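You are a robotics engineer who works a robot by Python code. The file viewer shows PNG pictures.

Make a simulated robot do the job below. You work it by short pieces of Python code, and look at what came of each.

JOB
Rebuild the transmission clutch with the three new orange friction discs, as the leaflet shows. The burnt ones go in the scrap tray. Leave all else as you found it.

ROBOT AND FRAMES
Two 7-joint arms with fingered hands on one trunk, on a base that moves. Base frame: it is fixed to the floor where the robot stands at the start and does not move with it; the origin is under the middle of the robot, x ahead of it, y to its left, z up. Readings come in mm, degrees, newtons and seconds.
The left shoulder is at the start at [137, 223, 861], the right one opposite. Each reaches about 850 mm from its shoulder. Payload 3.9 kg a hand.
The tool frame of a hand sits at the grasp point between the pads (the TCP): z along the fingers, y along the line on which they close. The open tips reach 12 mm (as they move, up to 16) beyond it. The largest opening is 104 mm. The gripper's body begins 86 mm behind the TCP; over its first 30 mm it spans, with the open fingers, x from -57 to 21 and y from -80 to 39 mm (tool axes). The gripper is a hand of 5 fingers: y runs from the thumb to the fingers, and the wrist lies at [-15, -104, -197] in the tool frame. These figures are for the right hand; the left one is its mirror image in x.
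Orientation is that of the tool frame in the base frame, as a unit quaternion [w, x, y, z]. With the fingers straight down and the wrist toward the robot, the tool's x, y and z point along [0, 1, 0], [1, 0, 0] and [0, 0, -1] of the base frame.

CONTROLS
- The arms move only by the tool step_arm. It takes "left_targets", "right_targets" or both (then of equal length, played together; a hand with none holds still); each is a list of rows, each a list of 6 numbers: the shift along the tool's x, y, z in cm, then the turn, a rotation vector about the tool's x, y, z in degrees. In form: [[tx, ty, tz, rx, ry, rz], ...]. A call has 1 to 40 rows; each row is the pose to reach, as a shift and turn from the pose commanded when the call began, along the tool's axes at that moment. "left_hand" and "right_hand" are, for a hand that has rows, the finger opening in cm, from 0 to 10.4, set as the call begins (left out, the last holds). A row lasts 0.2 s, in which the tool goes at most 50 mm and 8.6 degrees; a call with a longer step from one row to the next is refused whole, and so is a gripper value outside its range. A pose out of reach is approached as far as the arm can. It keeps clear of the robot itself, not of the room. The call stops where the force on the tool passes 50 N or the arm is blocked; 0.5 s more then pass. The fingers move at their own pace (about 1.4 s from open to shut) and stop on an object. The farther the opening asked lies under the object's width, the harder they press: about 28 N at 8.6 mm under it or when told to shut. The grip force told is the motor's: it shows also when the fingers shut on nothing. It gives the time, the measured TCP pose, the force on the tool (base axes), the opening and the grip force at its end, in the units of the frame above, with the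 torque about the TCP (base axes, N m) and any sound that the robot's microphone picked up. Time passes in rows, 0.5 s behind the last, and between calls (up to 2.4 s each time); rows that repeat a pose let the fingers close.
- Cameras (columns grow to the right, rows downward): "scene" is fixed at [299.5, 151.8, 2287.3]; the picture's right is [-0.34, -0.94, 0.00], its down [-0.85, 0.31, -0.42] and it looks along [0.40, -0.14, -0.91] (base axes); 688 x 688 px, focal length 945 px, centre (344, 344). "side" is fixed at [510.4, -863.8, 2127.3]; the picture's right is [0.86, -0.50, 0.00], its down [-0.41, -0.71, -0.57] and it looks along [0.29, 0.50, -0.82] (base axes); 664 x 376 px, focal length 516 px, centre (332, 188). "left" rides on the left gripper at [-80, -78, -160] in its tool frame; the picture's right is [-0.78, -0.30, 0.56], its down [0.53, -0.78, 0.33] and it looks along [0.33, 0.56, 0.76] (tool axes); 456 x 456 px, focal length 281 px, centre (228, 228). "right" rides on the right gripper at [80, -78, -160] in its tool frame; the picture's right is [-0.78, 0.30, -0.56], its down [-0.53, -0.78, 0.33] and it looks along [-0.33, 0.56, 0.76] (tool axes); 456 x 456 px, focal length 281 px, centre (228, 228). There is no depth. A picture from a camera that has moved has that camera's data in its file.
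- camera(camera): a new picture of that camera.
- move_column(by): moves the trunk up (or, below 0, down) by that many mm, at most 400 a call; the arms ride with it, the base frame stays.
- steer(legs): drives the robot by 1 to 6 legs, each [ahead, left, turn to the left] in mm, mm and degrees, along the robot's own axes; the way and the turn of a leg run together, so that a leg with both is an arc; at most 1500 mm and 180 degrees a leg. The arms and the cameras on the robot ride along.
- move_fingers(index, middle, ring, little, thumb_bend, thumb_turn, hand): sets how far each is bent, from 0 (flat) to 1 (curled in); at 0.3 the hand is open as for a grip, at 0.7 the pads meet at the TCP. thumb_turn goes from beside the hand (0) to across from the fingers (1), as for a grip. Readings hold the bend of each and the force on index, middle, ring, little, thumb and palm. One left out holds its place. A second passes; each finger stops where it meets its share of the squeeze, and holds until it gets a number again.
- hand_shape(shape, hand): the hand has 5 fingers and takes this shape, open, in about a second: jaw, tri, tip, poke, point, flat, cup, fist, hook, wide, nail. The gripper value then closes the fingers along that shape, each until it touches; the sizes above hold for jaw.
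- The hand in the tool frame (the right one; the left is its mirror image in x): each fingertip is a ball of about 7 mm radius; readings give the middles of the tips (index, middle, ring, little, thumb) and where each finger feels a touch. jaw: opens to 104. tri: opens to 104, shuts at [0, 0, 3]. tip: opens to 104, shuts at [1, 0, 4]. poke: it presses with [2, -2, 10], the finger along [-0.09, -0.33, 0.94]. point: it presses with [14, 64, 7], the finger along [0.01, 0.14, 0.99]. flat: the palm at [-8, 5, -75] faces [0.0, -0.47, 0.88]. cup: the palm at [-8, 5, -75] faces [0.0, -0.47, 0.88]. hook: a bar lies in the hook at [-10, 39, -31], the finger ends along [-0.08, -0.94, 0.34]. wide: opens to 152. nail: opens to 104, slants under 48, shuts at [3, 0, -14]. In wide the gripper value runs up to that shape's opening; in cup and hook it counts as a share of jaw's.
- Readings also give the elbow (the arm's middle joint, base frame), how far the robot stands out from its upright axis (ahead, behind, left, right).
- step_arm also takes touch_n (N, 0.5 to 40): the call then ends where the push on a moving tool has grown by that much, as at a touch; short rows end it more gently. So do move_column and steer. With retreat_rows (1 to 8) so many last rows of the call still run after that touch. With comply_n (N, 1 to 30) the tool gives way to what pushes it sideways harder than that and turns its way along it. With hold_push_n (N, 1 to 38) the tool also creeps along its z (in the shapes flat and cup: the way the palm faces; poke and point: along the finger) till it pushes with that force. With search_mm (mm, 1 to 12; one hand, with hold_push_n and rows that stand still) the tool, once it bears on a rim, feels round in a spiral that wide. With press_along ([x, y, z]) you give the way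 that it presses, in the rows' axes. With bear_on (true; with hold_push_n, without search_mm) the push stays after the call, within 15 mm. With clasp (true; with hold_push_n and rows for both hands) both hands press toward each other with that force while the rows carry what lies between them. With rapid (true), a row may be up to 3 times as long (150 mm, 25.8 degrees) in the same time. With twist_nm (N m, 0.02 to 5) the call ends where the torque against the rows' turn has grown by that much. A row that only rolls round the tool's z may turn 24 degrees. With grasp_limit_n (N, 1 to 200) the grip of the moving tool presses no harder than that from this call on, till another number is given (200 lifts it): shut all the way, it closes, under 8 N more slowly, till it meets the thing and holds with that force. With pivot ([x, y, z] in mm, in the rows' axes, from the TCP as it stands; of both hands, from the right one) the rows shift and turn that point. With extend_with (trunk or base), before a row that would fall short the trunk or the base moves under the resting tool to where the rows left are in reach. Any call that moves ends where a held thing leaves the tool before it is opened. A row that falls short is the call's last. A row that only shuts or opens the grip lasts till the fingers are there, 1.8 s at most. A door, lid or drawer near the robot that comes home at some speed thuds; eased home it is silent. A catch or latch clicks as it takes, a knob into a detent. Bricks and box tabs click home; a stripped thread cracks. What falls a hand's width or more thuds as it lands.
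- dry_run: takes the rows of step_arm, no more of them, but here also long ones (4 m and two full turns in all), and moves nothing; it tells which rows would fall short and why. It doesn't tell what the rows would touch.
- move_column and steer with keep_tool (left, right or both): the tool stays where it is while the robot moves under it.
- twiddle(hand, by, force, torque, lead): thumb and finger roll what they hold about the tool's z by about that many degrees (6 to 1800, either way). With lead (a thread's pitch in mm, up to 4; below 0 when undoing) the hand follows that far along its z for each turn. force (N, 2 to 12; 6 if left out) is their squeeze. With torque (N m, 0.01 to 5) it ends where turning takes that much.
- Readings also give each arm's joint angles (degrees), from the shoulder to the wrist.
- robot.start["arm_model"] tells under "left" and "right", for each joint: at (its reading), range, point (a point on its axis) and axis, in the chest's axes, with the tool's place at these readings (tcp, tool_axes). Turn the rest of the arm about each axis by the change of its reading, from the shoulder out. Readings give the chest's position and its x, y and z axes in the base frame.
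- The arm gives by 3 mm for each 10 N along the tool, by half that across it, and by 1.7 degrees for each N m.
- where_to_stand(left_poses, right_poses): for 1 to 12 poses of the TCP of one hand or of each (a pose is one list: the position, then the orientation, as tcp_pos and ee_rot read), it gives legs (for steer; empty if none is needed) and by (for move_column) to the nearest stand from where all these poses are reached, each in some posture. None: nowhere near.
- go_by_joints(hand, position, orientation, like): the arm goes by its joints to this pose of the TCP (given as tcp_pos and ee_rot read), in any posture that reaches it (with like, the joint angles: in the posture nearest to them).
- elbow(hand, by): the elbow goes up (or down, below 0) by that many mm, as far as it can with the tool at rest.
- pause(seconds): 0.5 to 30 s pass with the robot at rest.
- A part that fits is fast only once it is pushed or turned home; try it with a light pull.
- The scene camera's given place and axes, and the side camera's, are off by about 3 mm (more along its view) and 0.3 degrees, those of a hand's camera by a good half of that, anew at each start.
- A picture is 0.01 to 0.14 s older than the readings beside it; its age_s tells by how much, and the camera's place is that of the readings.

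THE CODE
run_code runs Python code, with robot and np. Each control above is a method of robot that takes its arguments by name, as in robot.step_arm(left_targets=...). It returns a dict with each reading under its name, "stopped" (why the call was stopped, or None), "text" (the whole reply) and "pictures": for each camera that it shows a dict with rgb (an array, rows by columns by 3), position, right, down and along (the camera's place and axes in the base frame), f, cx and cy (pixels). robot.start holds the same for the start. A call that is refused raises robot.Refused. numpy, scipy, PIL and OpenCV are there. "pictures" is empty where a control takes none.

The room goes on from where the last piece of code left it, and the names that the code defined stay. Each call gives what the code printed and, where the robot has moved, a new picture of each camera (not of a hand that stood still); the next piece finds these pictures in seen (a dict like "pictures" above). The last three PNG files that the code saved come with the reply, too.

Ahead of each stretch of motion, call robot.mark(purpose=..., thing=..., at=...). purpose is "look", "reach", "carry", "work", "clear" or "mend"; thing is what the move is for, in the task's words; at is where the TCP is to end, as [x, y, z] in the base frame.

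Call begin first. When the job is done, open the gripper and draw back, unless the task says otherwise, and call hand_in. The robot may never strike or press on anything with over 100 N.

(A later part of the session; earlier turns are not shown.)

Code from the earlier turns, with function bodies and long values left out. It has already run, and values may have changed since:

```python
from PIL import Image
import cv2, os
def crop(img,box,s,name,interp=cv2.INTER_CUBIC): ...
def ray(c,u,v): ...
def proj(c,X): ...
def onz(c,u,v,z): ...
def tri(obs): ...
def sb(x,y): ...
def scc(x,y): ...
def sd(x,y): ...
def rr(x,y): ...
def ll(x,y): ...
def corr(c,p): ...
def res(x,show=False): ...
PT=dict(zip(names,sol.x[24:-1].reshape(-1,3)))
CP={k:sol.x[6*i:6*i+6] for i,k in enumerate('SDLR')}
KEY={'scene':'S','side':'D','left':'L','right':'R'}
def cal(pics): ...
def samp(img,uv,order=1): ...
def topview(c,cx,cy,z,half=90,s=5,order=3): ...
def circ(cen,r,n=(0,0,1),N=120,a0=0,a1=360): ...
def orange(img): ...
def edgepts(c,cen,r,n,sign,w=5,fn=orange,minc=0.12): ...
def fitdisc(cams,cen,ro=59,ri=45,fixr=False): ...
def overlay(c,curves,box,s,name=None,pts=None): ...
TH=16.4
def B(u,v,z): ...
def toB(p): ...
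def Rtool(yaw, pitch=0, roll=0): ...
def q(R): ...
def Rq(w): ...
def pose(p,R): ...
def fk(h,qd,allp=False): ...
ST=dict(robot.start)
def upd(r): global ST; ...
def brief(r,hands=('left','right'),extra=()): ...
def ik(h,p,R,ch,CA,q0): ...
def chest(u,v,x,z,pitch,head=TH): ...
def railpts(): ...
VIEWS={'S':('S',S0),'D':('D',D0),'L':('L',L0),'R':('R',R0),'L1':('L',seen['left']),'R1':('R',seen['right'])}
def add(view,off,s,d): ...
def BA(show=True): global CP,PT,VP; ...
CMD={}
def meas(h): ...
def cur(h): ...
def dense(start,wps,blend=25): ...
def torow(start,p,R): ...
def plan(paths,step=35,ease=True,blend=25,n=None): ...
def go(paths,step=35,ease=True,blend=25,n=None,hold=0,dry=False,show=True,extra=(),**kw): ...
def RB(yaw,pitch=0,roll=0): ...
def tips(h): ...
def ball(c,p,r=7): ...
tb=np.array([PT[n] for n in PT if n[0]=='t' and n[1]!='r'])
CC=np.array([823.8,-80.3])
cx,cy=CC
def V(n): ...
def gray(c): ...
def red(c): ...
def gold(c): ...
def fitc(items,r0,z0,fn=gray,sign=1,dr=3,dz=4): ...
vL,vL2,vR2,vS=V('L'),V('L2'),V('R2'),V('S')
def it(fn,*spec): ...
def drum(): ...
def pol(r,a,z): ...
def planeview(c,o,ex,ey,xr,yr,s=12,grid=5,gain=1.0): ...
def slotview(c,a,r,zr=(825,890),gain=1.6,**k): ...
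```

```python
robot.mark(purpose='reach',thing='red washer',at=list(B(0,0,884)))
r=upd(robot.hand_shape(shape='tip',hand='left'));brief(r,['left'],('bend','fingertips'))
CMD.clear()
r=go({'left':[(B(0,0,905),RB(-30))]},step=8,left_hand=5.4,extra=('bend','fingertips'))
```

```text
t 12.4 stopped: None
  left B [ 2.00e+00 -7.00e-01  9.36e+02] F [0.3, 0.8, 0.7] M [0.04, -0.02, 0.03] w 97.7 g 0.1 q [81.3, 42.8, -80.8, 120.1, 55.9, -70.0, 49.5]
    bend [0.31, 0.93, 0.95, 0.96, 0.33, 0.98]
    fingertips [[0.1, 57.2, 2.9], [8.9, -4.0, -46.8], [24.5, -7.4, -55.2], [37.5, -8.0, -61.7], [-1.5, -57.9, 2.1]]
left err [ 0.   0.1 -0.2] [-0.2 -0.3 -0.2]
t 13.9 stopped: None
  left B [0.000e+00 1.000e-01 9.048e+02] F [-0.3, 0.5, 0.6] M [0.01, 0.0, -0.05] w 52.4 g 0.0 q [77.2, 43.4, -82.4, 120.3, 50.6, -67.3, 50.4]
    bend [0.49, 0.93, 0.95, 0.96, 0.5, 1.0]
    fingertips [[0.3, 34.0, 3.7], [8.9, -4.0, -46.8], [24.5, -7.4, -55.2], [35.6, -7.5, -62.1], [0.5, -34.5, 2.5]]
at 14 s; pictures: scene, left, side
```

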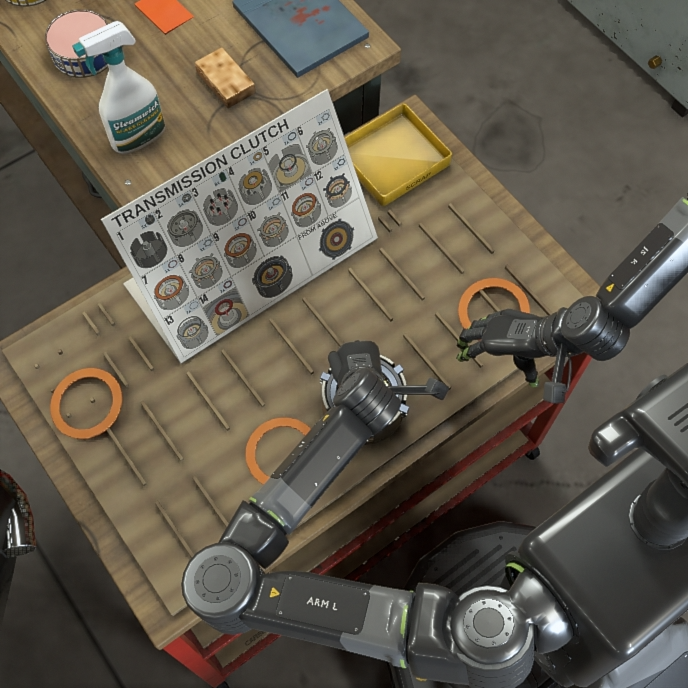

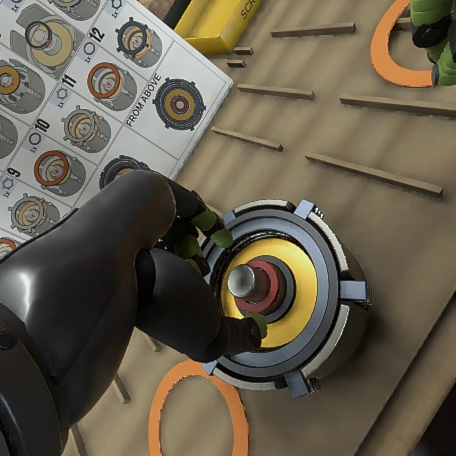

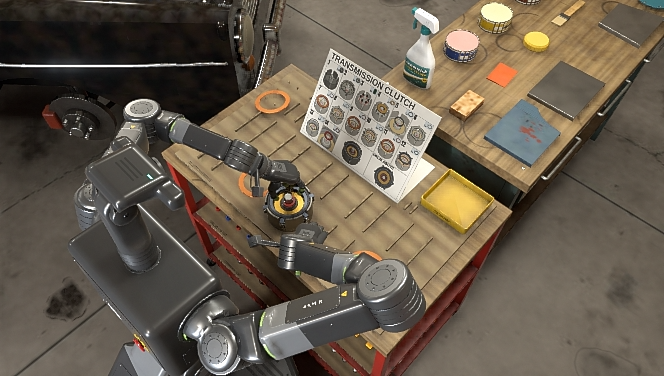

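```python
def snap(name): return cal(robot.camera(camera=name)['pictures'])[KEY[name]]
def handrel(c,h):
    # camera in the tool frame of hand h
    p,R=meas(h);d=dict(c);Ri=R.inv()
    d['position']=Ri.apply(c['position']-p)
    for k in('right','down','along'): d[k]=Ri.apply(c[k])
    return d
def sideview(c,h,x=0,yr=(-70,70),zr=(-60,25),s=10,gain=1.7,balls=(0,4)):
    d=handrel(c,h);im=planeview(d,[x,0,0],[0,1,0],[0,0,-1],yr,(-zr[1],-zr[0]),s=s,grid=10,gain=gain)
    for i in balls:
        t=ST[h+'_fingertips'][i];cv2.circle(im,(int((t[1]-yr[0])*s),int((t[2]-zr[0])*s)),7*s,(255,0,255),1)
    return im
cr=snap('right');cl=snap('left')
Image.fromarray(np.vstack([sideview(cr,'left',zr=(-45,25)),sideview(cl,'left',zr=(-45,25))])).save('a.png')
```

```text
at 14 s; pictures: a.png
```

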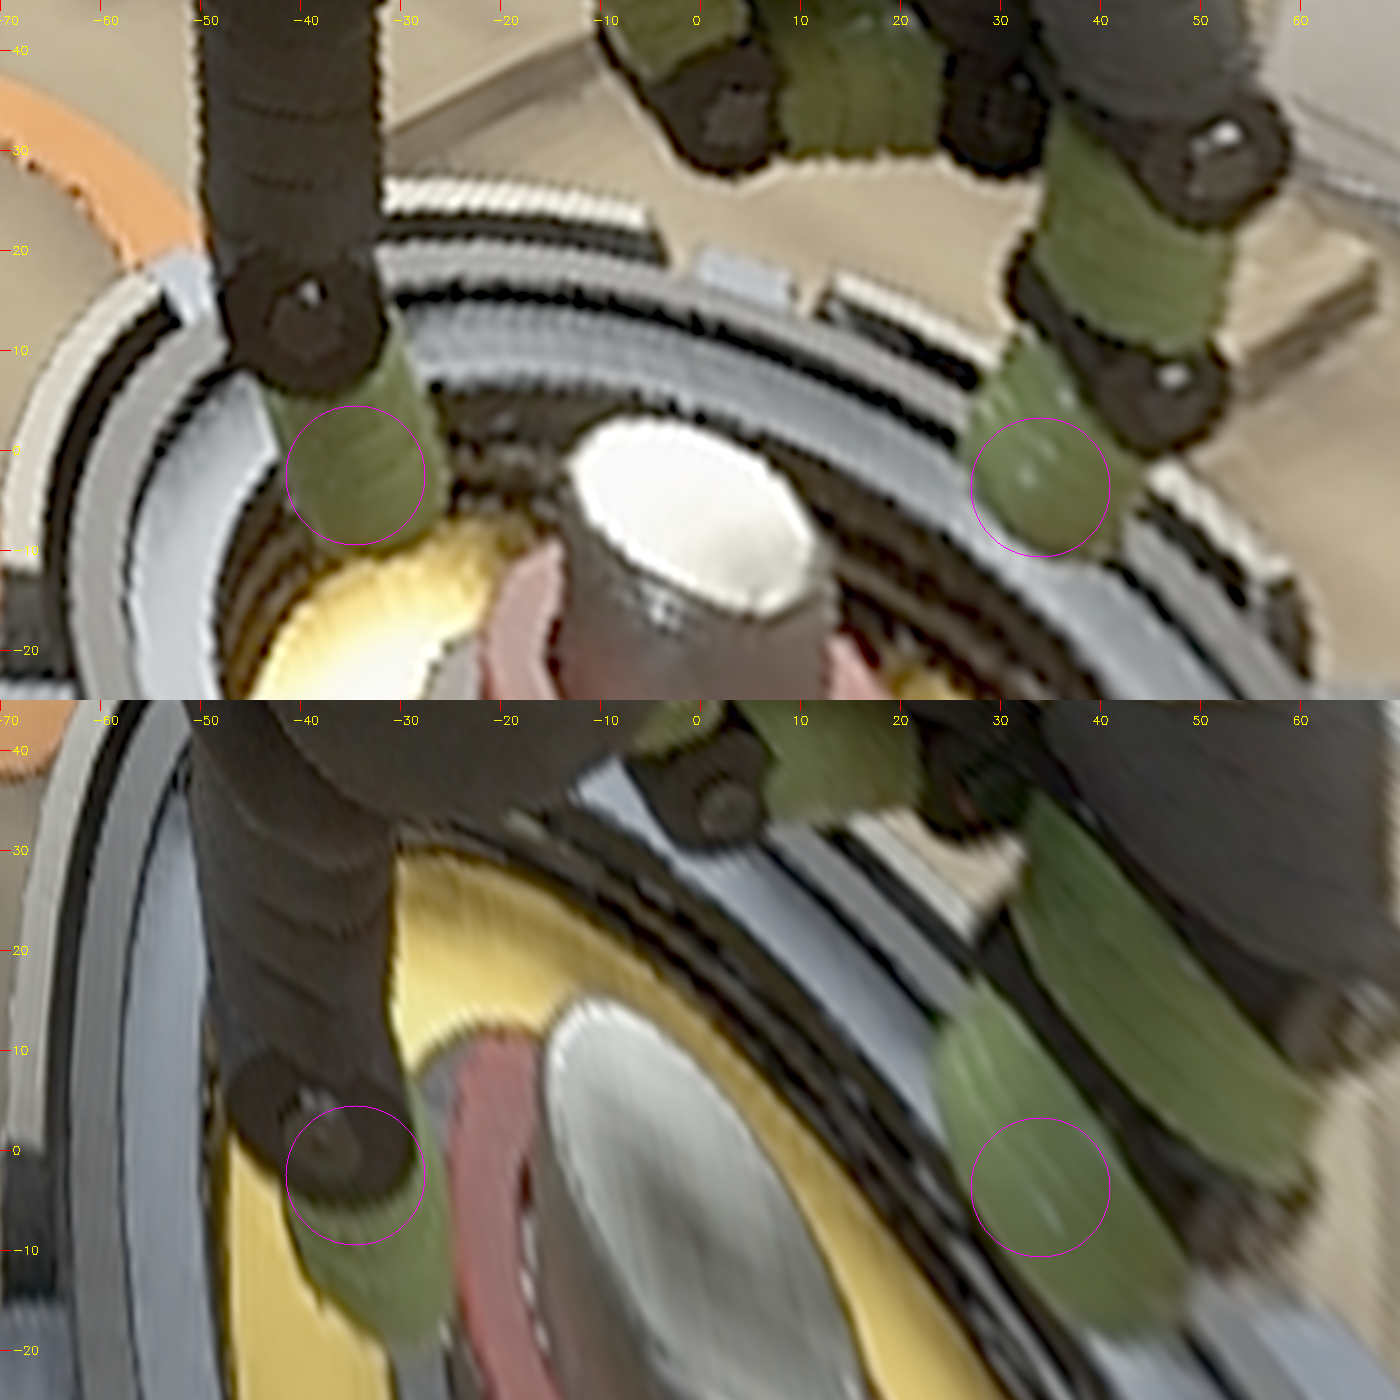

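```python
X=('bend','fingertips','finger forces')
r=go({'left':[(B(0,0,881.7),RB(-30))]},step=8,touch_n=4)
robot.mark(purpose='work',thing='red washer',at=list(B(0,0,881.7)))
r=go({'left':[(B(0,0,881.7),RB(-30))]},n=1,hold=2,left_hand=2.5,grasp_limit_n=8,extra=X)
print(r['text'])
```

```text
left err [-2.4  0.5 -1.2] [-0.2 -0.3 -0.2]
t 15.4 stopped: None
  left B [ -2.2   1.2 880.5] F [0.2, -0.5, -0.3] M [-0.01, -0.03, 0.01] w 52.8 g 0.1 q [74.4, 43.2, -83.6, 119.6, 47.1, -65.5, 50.9]
left err [-1.9 -2.1  1. ] [-0.2 -0.3 -0.2]
t 16.9 stopped: None
  left B [ -2.4  -1.5 882.7] F [0.9, -1.8, 2.4] M [0.0, 0.0, 0.02] w 34.3 g 8.5 q [74.5, 43.2, -83.5, 119.6, 47.2, -65.5, 50.9]
    bend [0.57, 0.98, 1.0, 1.0, 0.57, 1.0]
    fingertips [[-0.6, 23.3, 4.2], [8.0, -4.2, -54.5], [24.6, -7.5, -62.8], [36.6, -7.4, -68.0], [-0.4, -25.0, 2.8]]
    finger forces [7.3, 0.1, 0.1, 0.1, 6.6, 0.0]
clock: 16.9
left_tcp_pos: [821.9, -82.4, 882.7]
left_ee_rot: [0.003, 0.787, 0.617, 0.001]
left_contact_force: [0.9, -1.8, 2.4]
left_mean force: [0.19, -0.25, 1.02]
left_moment: [0.0, 0.0, 0.02]
left_grip_width: 34.3
left_finger_force: 8.5
left_shape: tip
left_bend: [0.57, 0.98, 1.0, 1.0, 0.57, 1.0]
left_finger forces: [7.3, 0.1, 0.1, 0.1, 6.6, 0.0]
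left_fingertips: [[-0.6, 23.3, 4.2], [8.0, -4.2, -54.5], [24.6, -7.5, -62.8], [36.6, -7.4, -68.0], [-0.4, -25.0, 2.8]]
left_touch: [[1.4, 18.7, 5.0], -, -, -, [1.5, -20.3, 4.9]]
left_joint angles: [74.5, 43.2, -83.5, 119.6, 47.2, -65.5, 50.9]
left_elbow: [551.2, 205.8, 1079.3]
right_tcp_pos: [768.7, -281.6, 933.8]
right_ee_rot: [-0.001, 0.373, 0.928, -0.002]
right_contact_force: [0.2, 0.1, -1.2]
right_mean force: [0.14, 0.04, -0.16]
right_moment: [-0.05, 0.01, 0.0]
right_grip_width: 103.5
right_finger_force: 0.0
right_shape: jaw
right_bend: [0.3, 0.3, 0.3, 0.3, 0.3, 0.97]
right_finger forces: [0.0, 0.0, 0.1, 0.0, 0.1, 0.0]
right_fingertips: [[5.8, 58.5, 2.7], [-11.1, 59.5, 4.1], [-27.8, 59.8, -0.1], [-43.1, 57.2, -18.8], [0.3, -58.7, 2.3]]
right_joint angles: [-51.0, 142.2, 44.8, 143.5, 45.2, -48.4, 94.2]
right_elbow: [777.8, -606.9, 1304.5]
left joints allow a turn about the tool's z of: [210.0, -120.0]
trunk travel left (down, up): [-275.0, 116.0]
robot x, y, heading: [421.3, -285.3, 16.8]
stands out: [496.0, 382.0, 499.0, 490.0]
chest position: [407.0, -288.1, 1160.1]
chest axes: [[0.9562, 0.288, -0.0525], [-0.2884, 0.9575, 0.0002], [0.0503, 0.015, 0.9986]]
at 17 s; pictures: scene, left, side
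```

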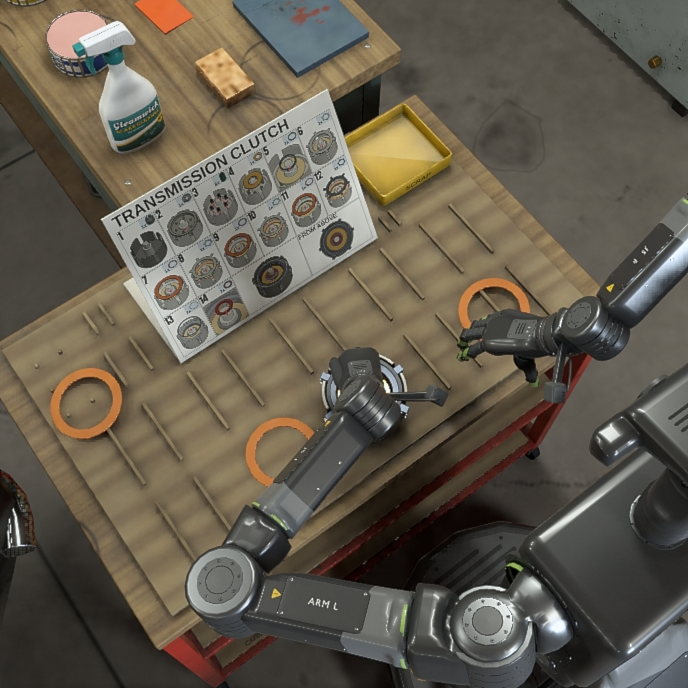

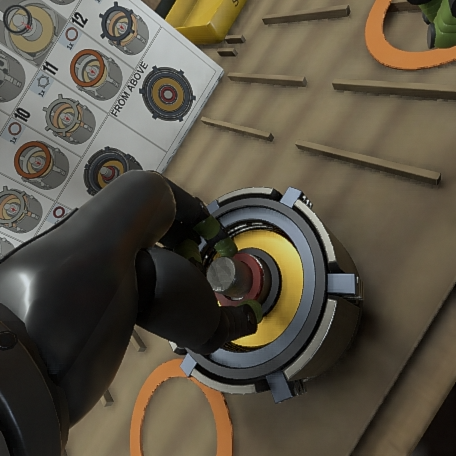

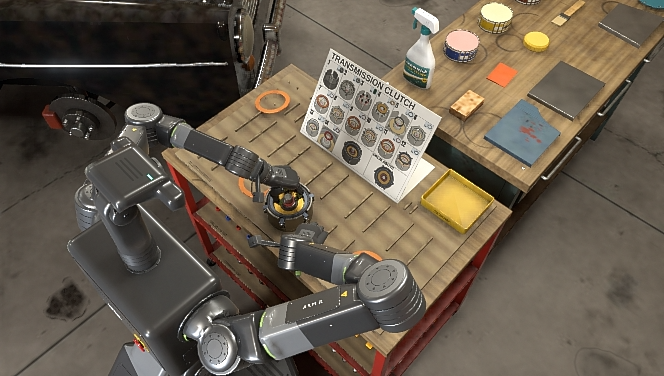

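```python
X=('fingertips','finger forces','touch')
robot.mark(purpose='carry',thing='red washer',at=list(B(0,0,920)))
r=go({'left':[(B(0,0,920),RB(-30))]},step=6,touch_n=10,extra=X)
cr=snap('right');cl=snap('left')
Image.fromarray(np.vstack([sideview(cr,'left',zr=(-25,55)),])).save('a.png')
crop(cl['rgb'],(160,170,400,410),4,'b.png');
```

```text
left err [ -0.1   0.3 -10.6] [-0.1 -0.2 -0.2]
t 18.9 stopped: stopped in row 7 (left hand): the held thing left the tool; the commanded pose is now the measured one
  left B [-0.000e+00  3.000e-01  9.094e+02] F [-0.4, 0.0, -0.1] M [0.02, -0.03, 0.01] w 24.7 g 0.1 q [78.0, 43.5, -82.4, 120.6, 51.3, -67.6, 50.5]
    fingertips [[0.0, 20.4, 3.8], [7.8, -4.1, -47.4], [25.5, -6.6, -56.0], [36.3, -7.5, -61.2], [0.3, -20.7, 3.2]]
    finger forces [0.1, 0.0, 0.0, 0.0, 0.1, 0.0]
    touch None
at 19 s; pictures: scene, left, side, a.png, b.png
```

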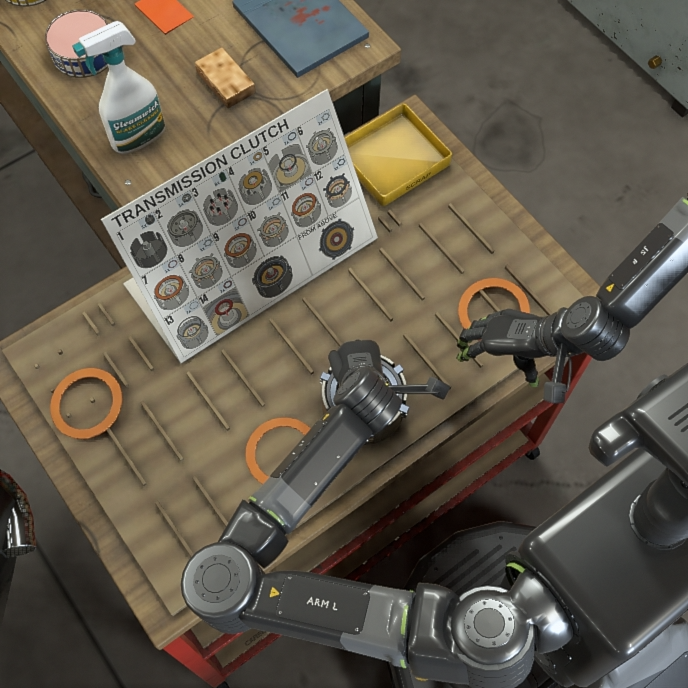

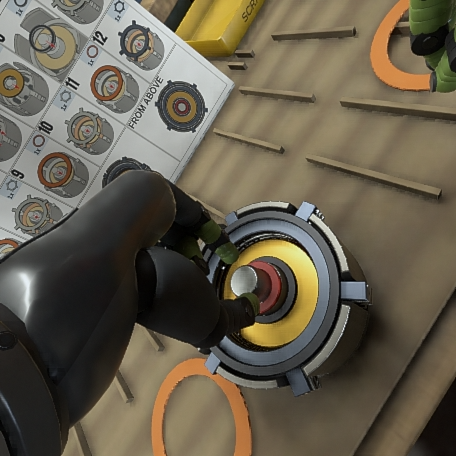

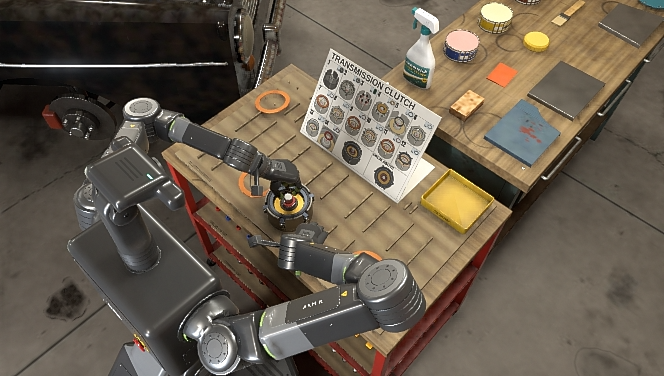

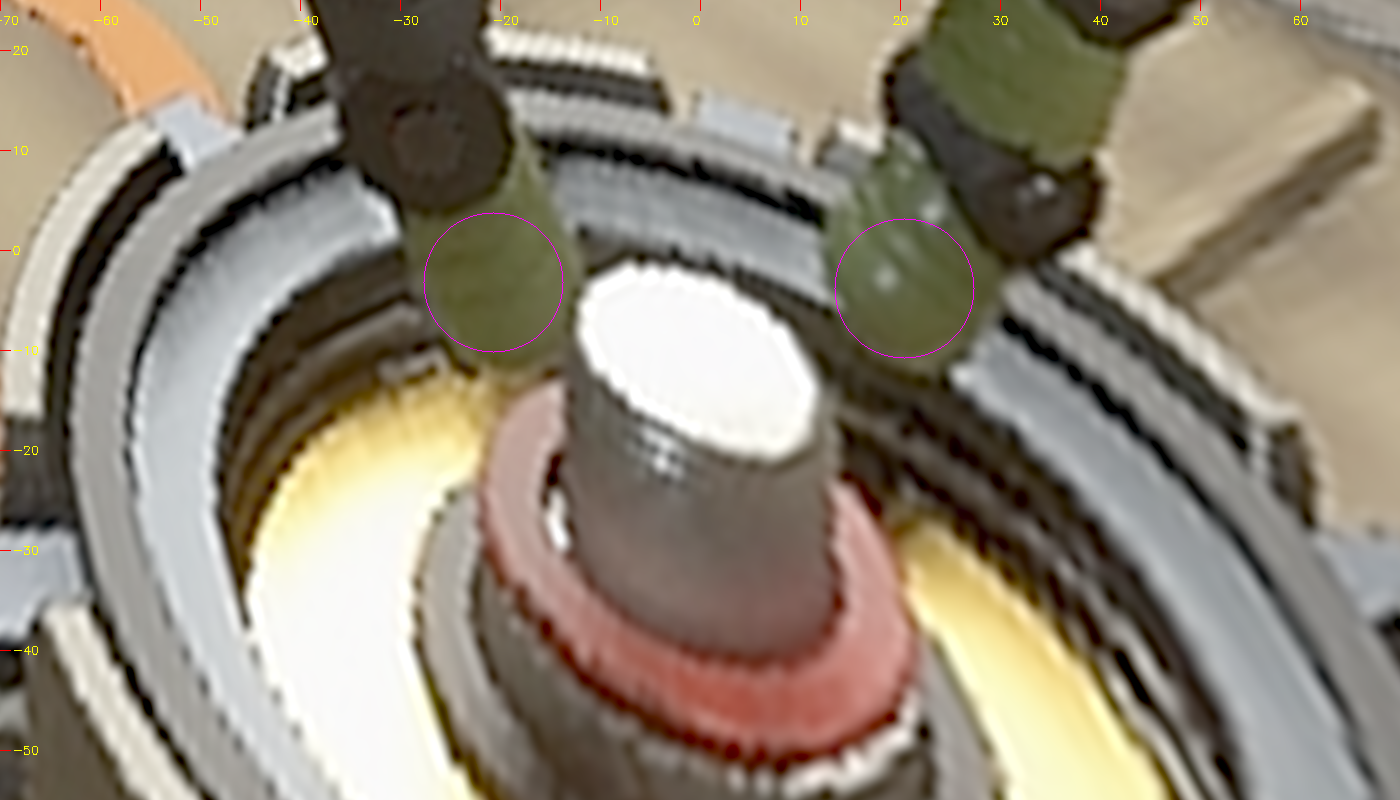

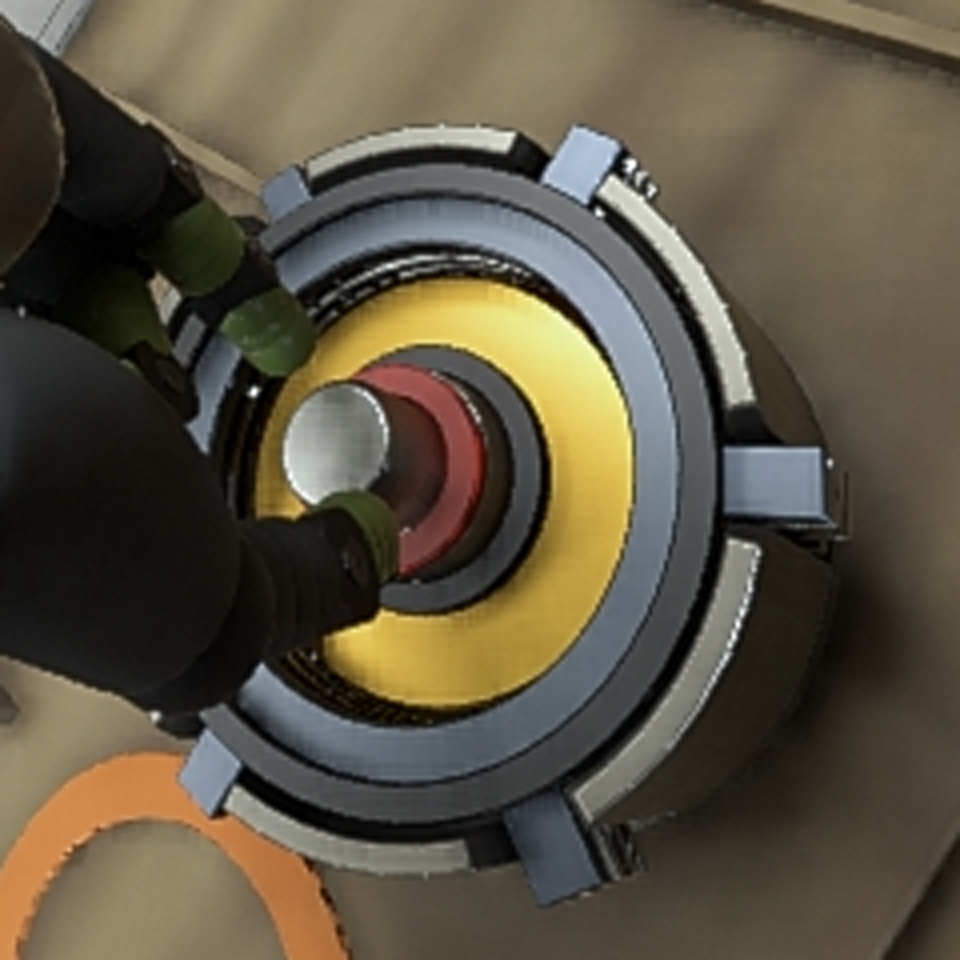

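```python
robot.mark(purpose='mend',thing='red washer',at=list(B(0,0,878.7)))
r=go({'left':[(B(0,0,905),RB(-30))]},n=2,left_hand=5.2,show=False)
r=go({'left':[(B(0,0,878.7),RB(-30))]},step=8,touch_n=4)
r=go({'left':[(B(0,0,878.7),RB(-30))]},n=1,hold=2,left_hand=2.8,grasp_limit_n=5,extra=X)
r=go({'left':[(B(0,0,886),RB(-30))]},n=3,extra=X)
cr=snap('right');cl=snap('left')
Image.fromarray(np.vstack([sideview(cr,'left',zr=(-25,35)),])).save('a.png')
crop(cl['rgb'],(160,170,400,410),4,'b.png');
```

```text
left err [-0.2 -0.6 -0.9] [-0.2 -0.3 -0. ]
t 21.5 stopped: None
  left B [-4.000e-01 -5.000e-01  8.778e+02] F [1.0, -0.4, 0.0] M [-0.02, 0.01, 0.0] w 50.5 g 0.1 q [74.1, 43.1, -84.0, 119.2, 46.6, -65.1, 51.1]
left err [-0.6 -0.8 -0.7] [-0.2 -0.1 -0. ]
t 22.9 stopped: None
  left B [-8.00e-01 -6.00e-01  8.78e+02] F [-0.8, -1.1, 0.2] M [0.01, -0.01, -0.03] w 35.3 g 5.1 q [74.1, 43.1, -84.0, 119.3, 46.6, -65.1, 51.1]
    fingertips [[0.2, 24.8, 4.5], [8.5, -3.5, -55.2], [25.1, -7.3, -62.4], [36.4, -7.1, -67.7], [-0.3, -25.3, 2.8]]
    finger forces [3.3, 0.0, 0.0, 0.0, 4.3, 0.1]
    touch [[0.2, 20.0, 3.7], None, None, None, [-0.5, -19.7, 3.9]]
left err [-2.7 -0.9 -2. ] [-0.2 -0.1 -0. ]
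t 24.0 stopped: None
  left B [-2.80e+00 -1.00e-01  8.84e+02] F [-3.1, -0.4, -0.6] M [-0.02, 0.03, 0.02] w 30.7 g 5.6 q [74.8, 43.2, -83.4, 119.7, 47.7, -65.7, 50.8]
    fingertips [[-1.1, 19.4, 3.4], [8.3, -3.8, -57.0], [25.0, -4.7, -63.9], [36.8, -6.1, -69.8], [-1.7, -23.1, 2.0]]
    finger forces [1.6, 0.1, 0.1, 0.0, 4.1, 0.1]
    touch [[-0.2, 17.3, -3.4], None, None, None, [0.7, -18.0, 1.4]]
at 24 s; pictures: scene, left, side, a.png, b.png
```

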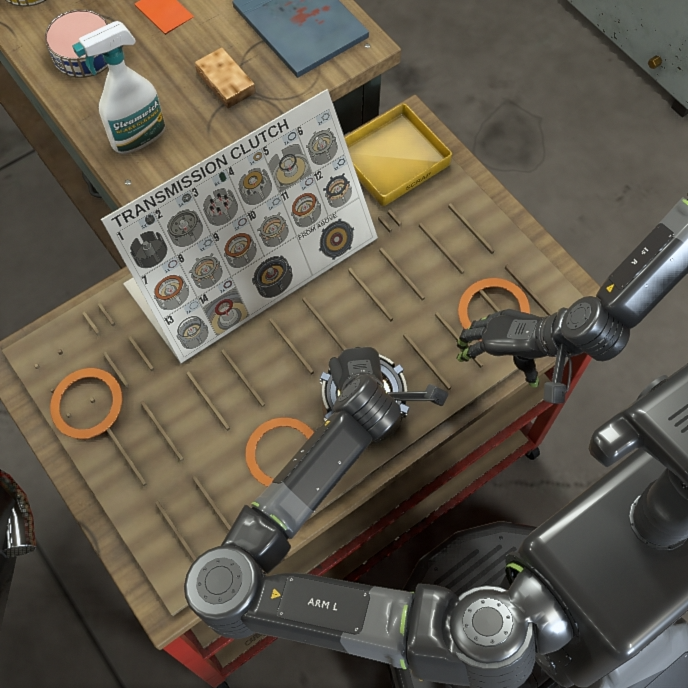

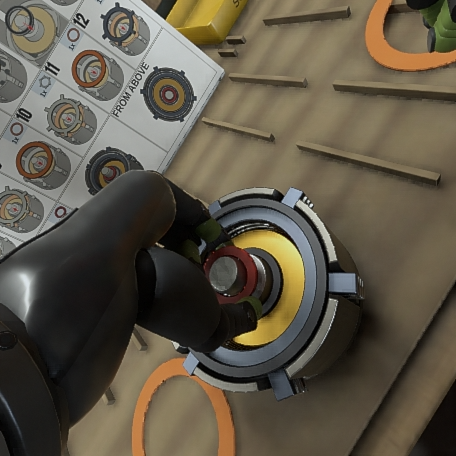

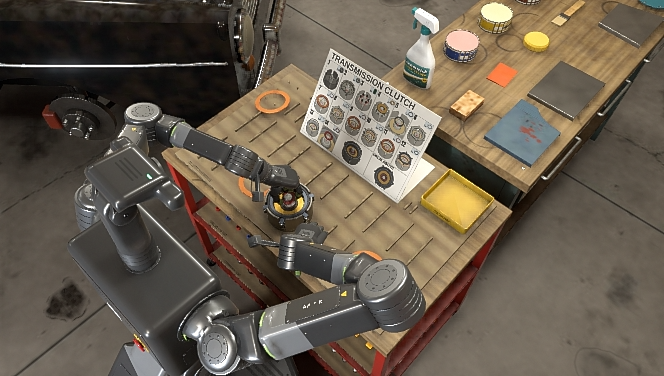

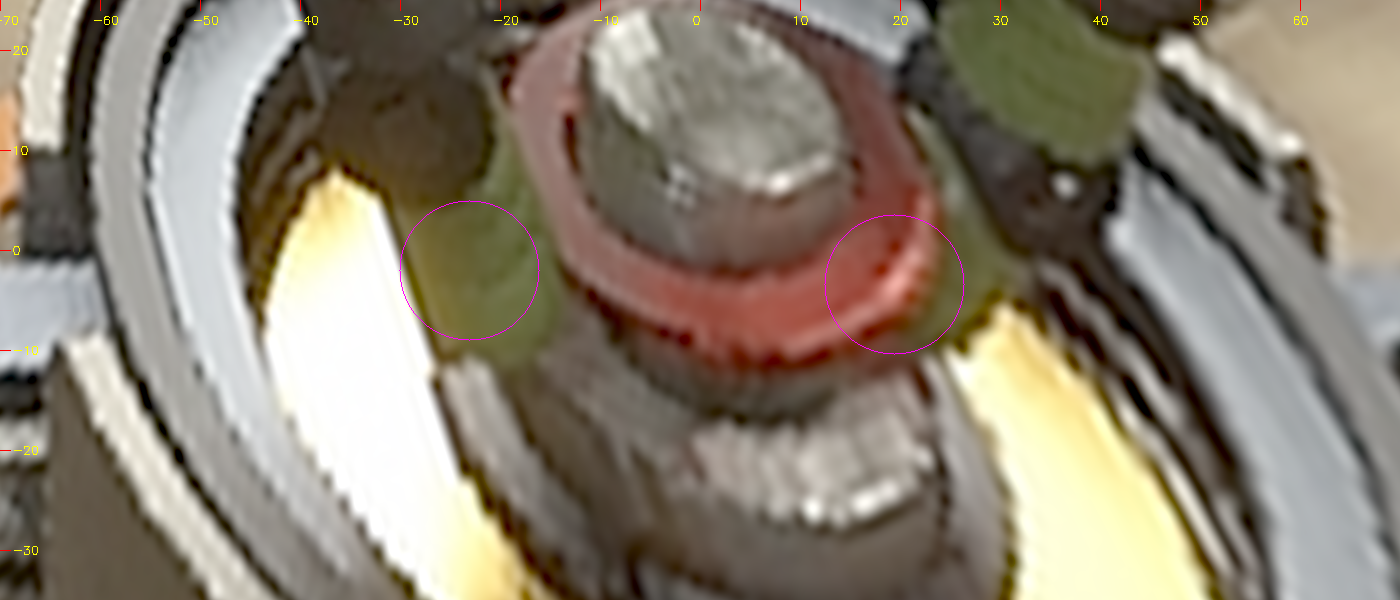

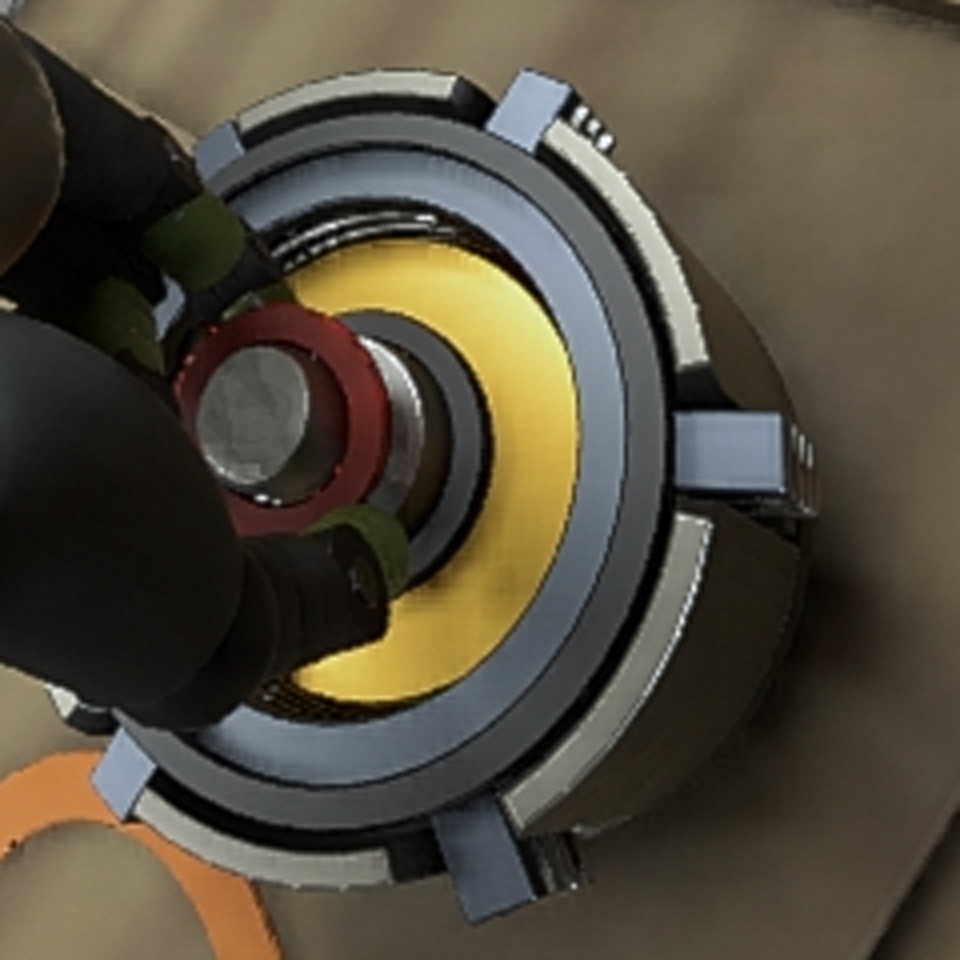

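```python
r=upd(robot.pause(seconds=1.0));brief(r,['left'],X+('mean force',))
cr=snap('right');cl=snap('left')
a=crop(cr['rgb'],(130,40,230,130),9,'a.png',cv2.INTER_LANCZOS4)
Image.fromarray(np.clip(255*(a/255.)**.6,0,255).astype(np.uint8)).save('a.png')
```

```text
t 25.0 stopped: None
  left B [-2.900e+00 -3.000e-01  8.841e+02] F [-2.9, 0.0, -0.1] M [-0.02, 0.02, 0.03] w 29.1 g 4.1 q [74.8, 43.2, -83.4, 119.6, 47.7, -65.8, 50.8]
    fingertips [[-1.1, 19.4, 3.4], [8.3, -3.8, -57.0], [25.0, -4.7, -63.9], [36.8, -6.1, -69.8], [0.4, -22.4, 2.8]]
    finger forces [1.6, 0.1, 0.0, 0.0, 4.4, 0.0]
    touch [[-0.4, 18.1, -5.3], None, None, None, [1.4, -18.4, 0.4]]
    mean force [-2.83, -0.24, -0.55]
at 25 s; pictures: scene, side, a.png
```

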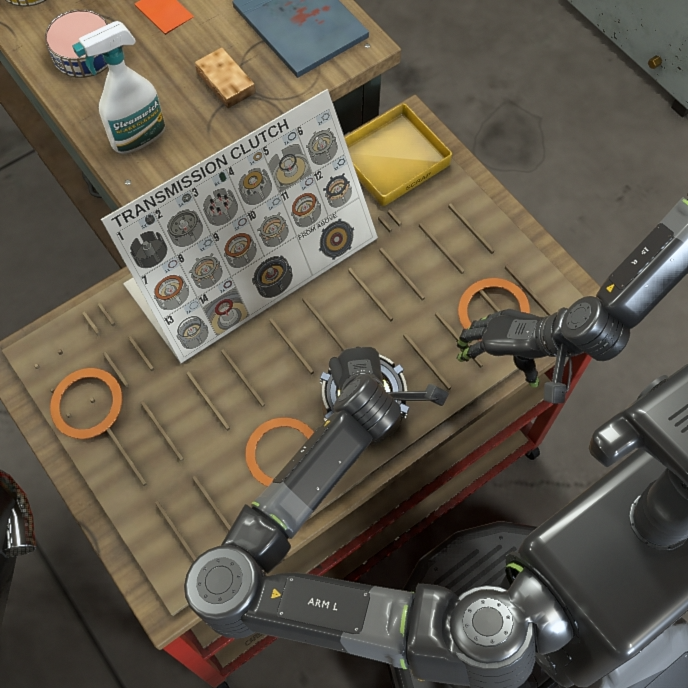

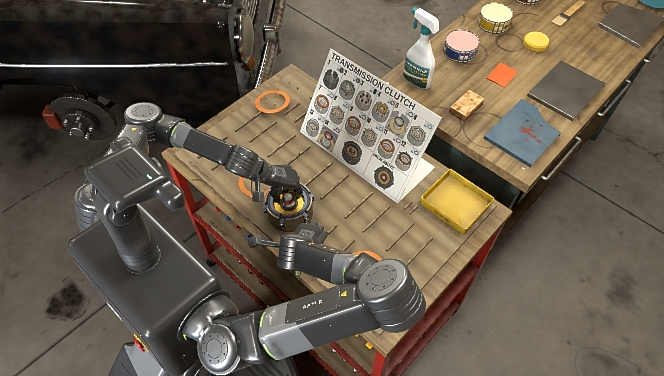

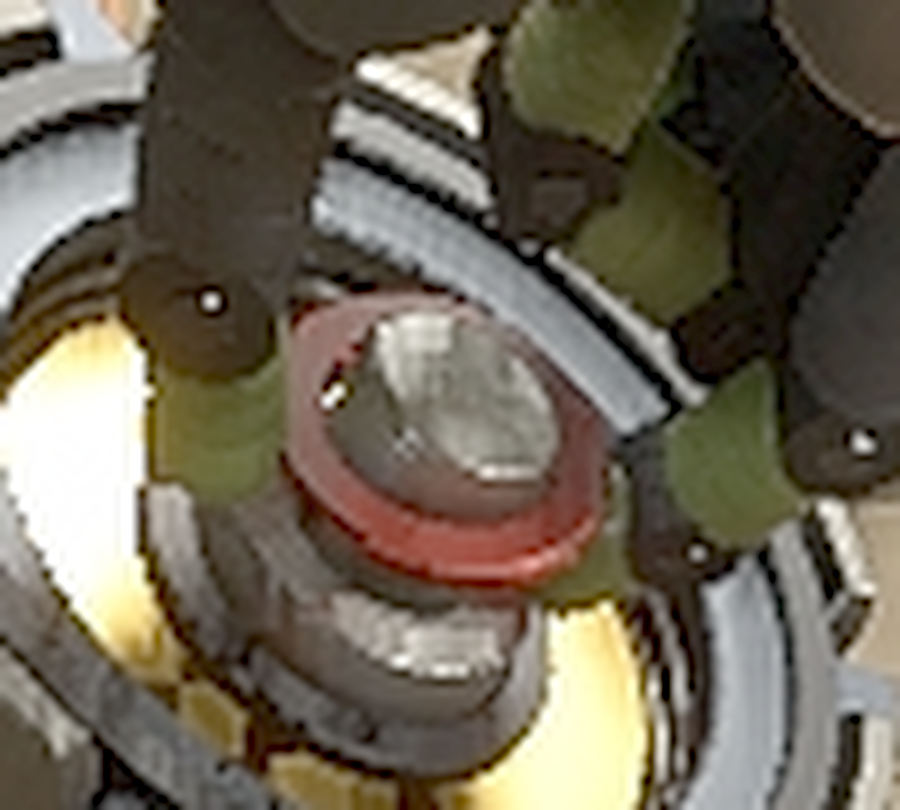

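```python
robot.mark(purpose='carry',thing='red washer',at=list(B(0,256,826)))
r=go({'left':[(B(1,0,922),RB(-30))]},step=9,ease=False,extra=X,left_hand=2.4,grasp_limit_n=3)
cr=snap('right');cl=snap('left')
a=crop(cr['rgb'],(130,0,250,120),8,'a.png',cv2.INTER_LANCZOS4)
Image.fromarray(np.clip(255*(a/255.)**.6,0,255).astype(np.uint8)).save('a.png')
crop(cl['rgb'],(160,170,400,410),4,'b.png');
```

```text
left err [ -1.2  -0.7 -17.1] [-0.2 -0.3 -0. ]
t 26.4 stopped: stopped in row 5 (left hand): the held thing left the tool; the commanded pose is now the measured one
  left B [-3.000e-01 -3.000e-01  9.049e+02] F [-0.6, -0.7, -0.6] M [0.0, 0.0, 0.01] w 23.5 g 3.3 q [76.8, 43.2, -81.7, 120.3, 50.7, -67.7, 50.1]
    fingertips [[-1.0, 17.3, 3.0], [7.8, -3.8, -50.2], [25.5, -7.7, -57.7], [36.4, -8.0, -63.8], [-0.1, -15.9, 3.1]]
    finger forces [0.1, 0.1, 0.1, 0.0, 0.2, 0.0]
    touch None
at 26 s; pictures: scene, left, side, a.png, b.png
```

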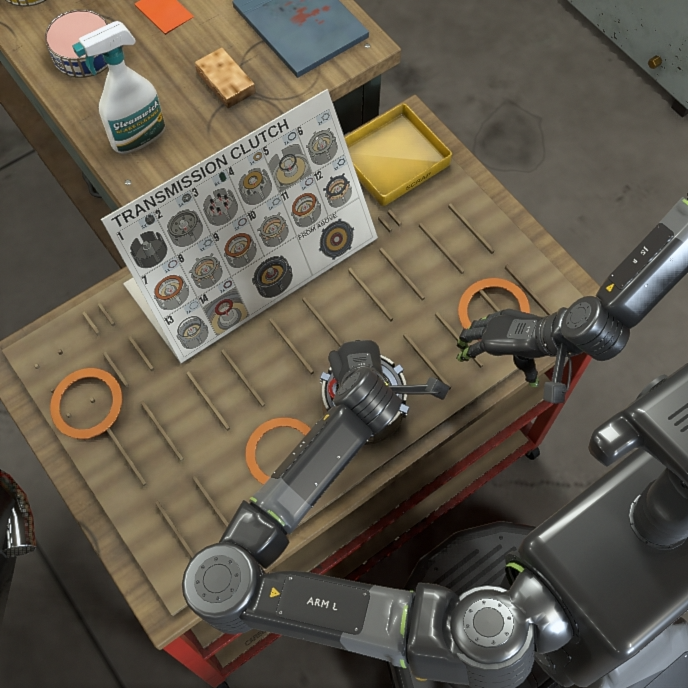

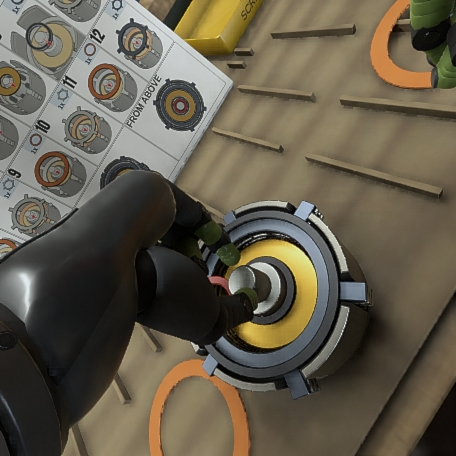

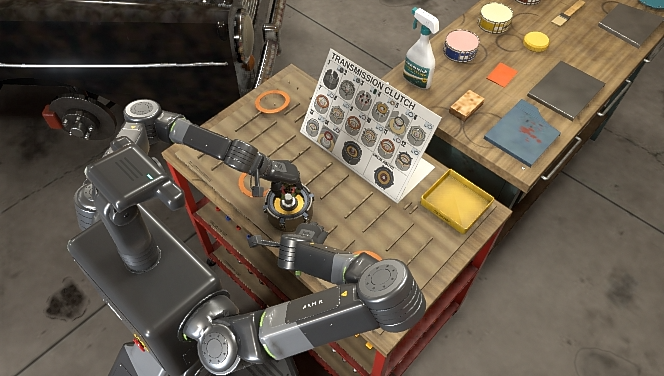

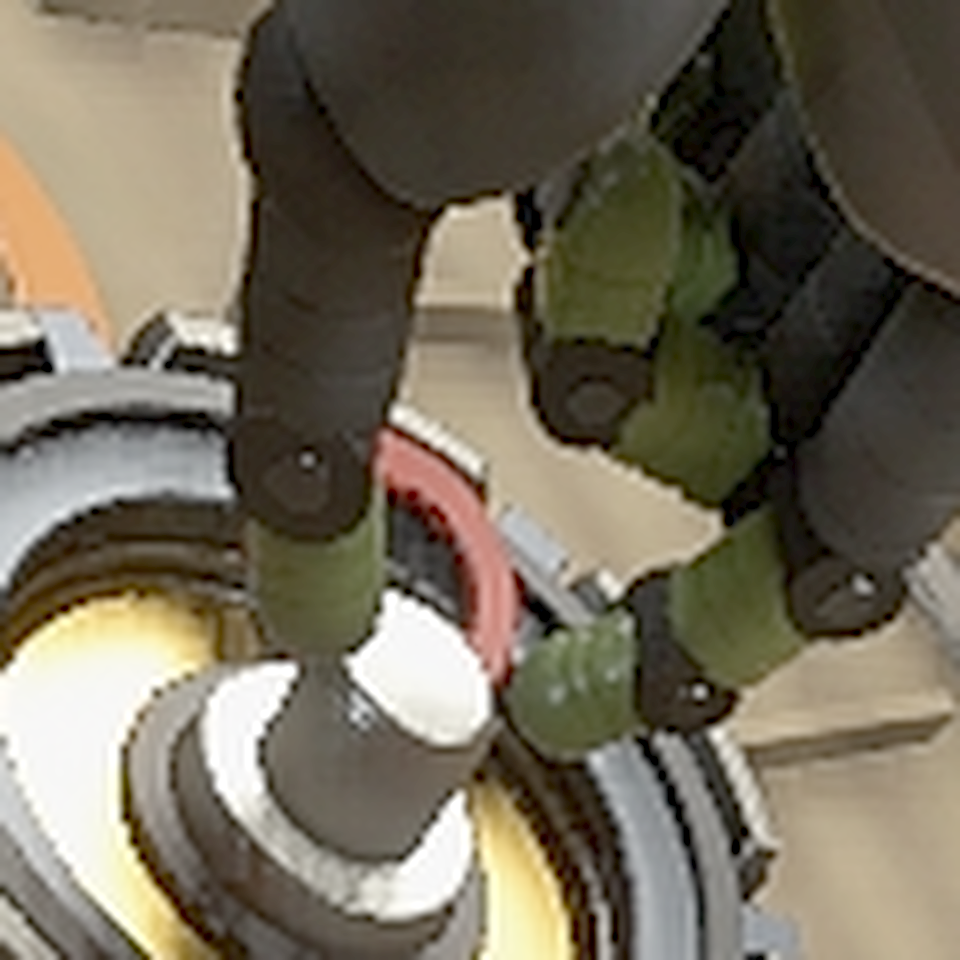

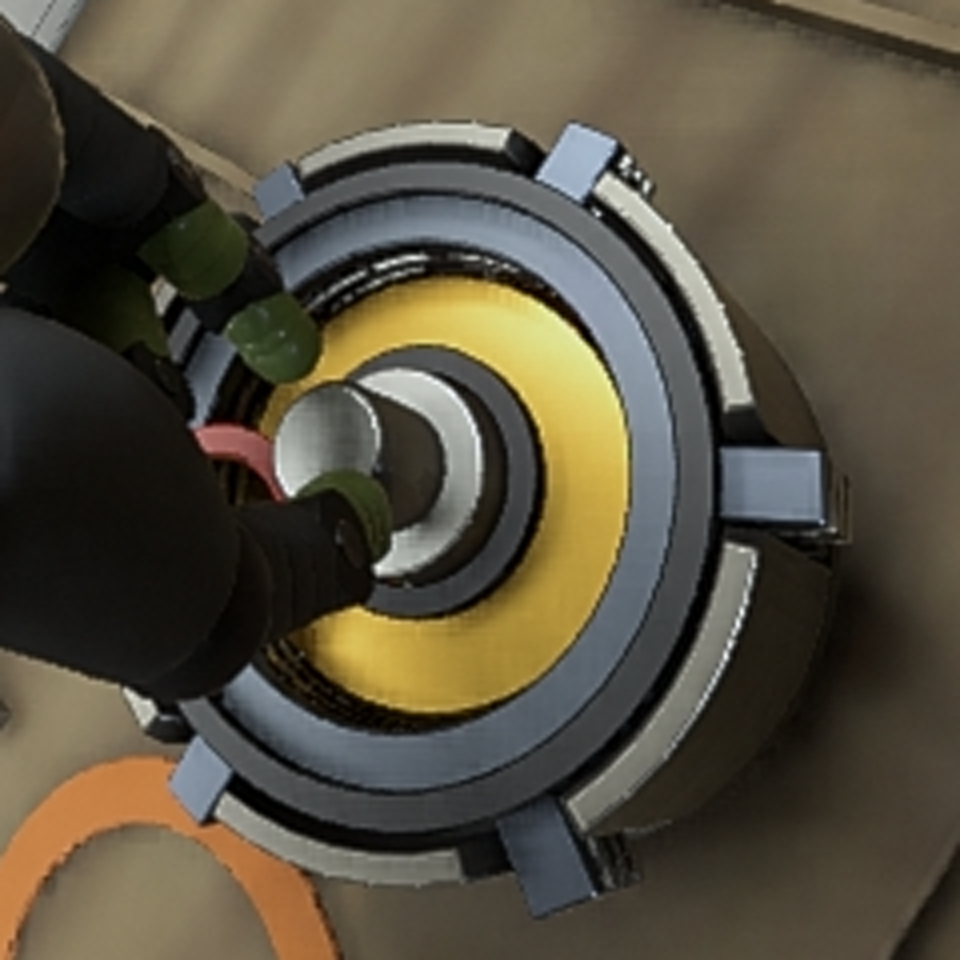

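```python
robot.mark(purpose='mend',thing='red washer',at=list(B(20,38,930)))
r=go({'left':[(B(3,6,922),RB(-30)),(B(20,38,930),RB(-30))]},step=15,left_hand=6.0,blend=10)
cr=snap('right');cl=snap('left');cs=snap('scene');cd=snap('side')
def gam(a,g=.6): return np.clip(255*(a/255.)**g,0,255).astype(np.uint8)
def around(c,p,half,s,g=.7,curves=()):
    u,v=proj(c,p)[0];H,W=c['rgb'].shape[:2];x0=int(np.clip(u-half,0,W-2*half));y0=int(np.clip(v-half,0,H-2*half))
    d=dict(c);d['rgb']=gam(c['rgb'],g)
    return overlay(d,curves,(x0,y0,x0+2*half,y0+2*half),s),(x0,y0)
p=B(20,38,875)
for nm,c,h,s in(('a',cl,70,7),('b',cr,55,9),('c',cd,30,14)):
    im,o=around(c,p,h,s);print(nm,o,s);Image.fromarray(im).save(nm+'.png')
```

```text
left err [-0.2  0.3  0.4] [-0.2 -0.3 -0. ]
t 27.8 stopped: None
  left B [ 19.9  38.3 930.4] F [0.6, -0.4, 0.7] M [0.01, -0.02, 0.0] w 59.1 g 0.0 q [79.2, 48.5, -78.9, 117.9, 58.4, -65.7, 42.0]
a (201, 221) 7
b (113, 13) 9
c (254, 159) 14
at 28 s; pictures: scene, left, side, a.png, b.png, c.png
```

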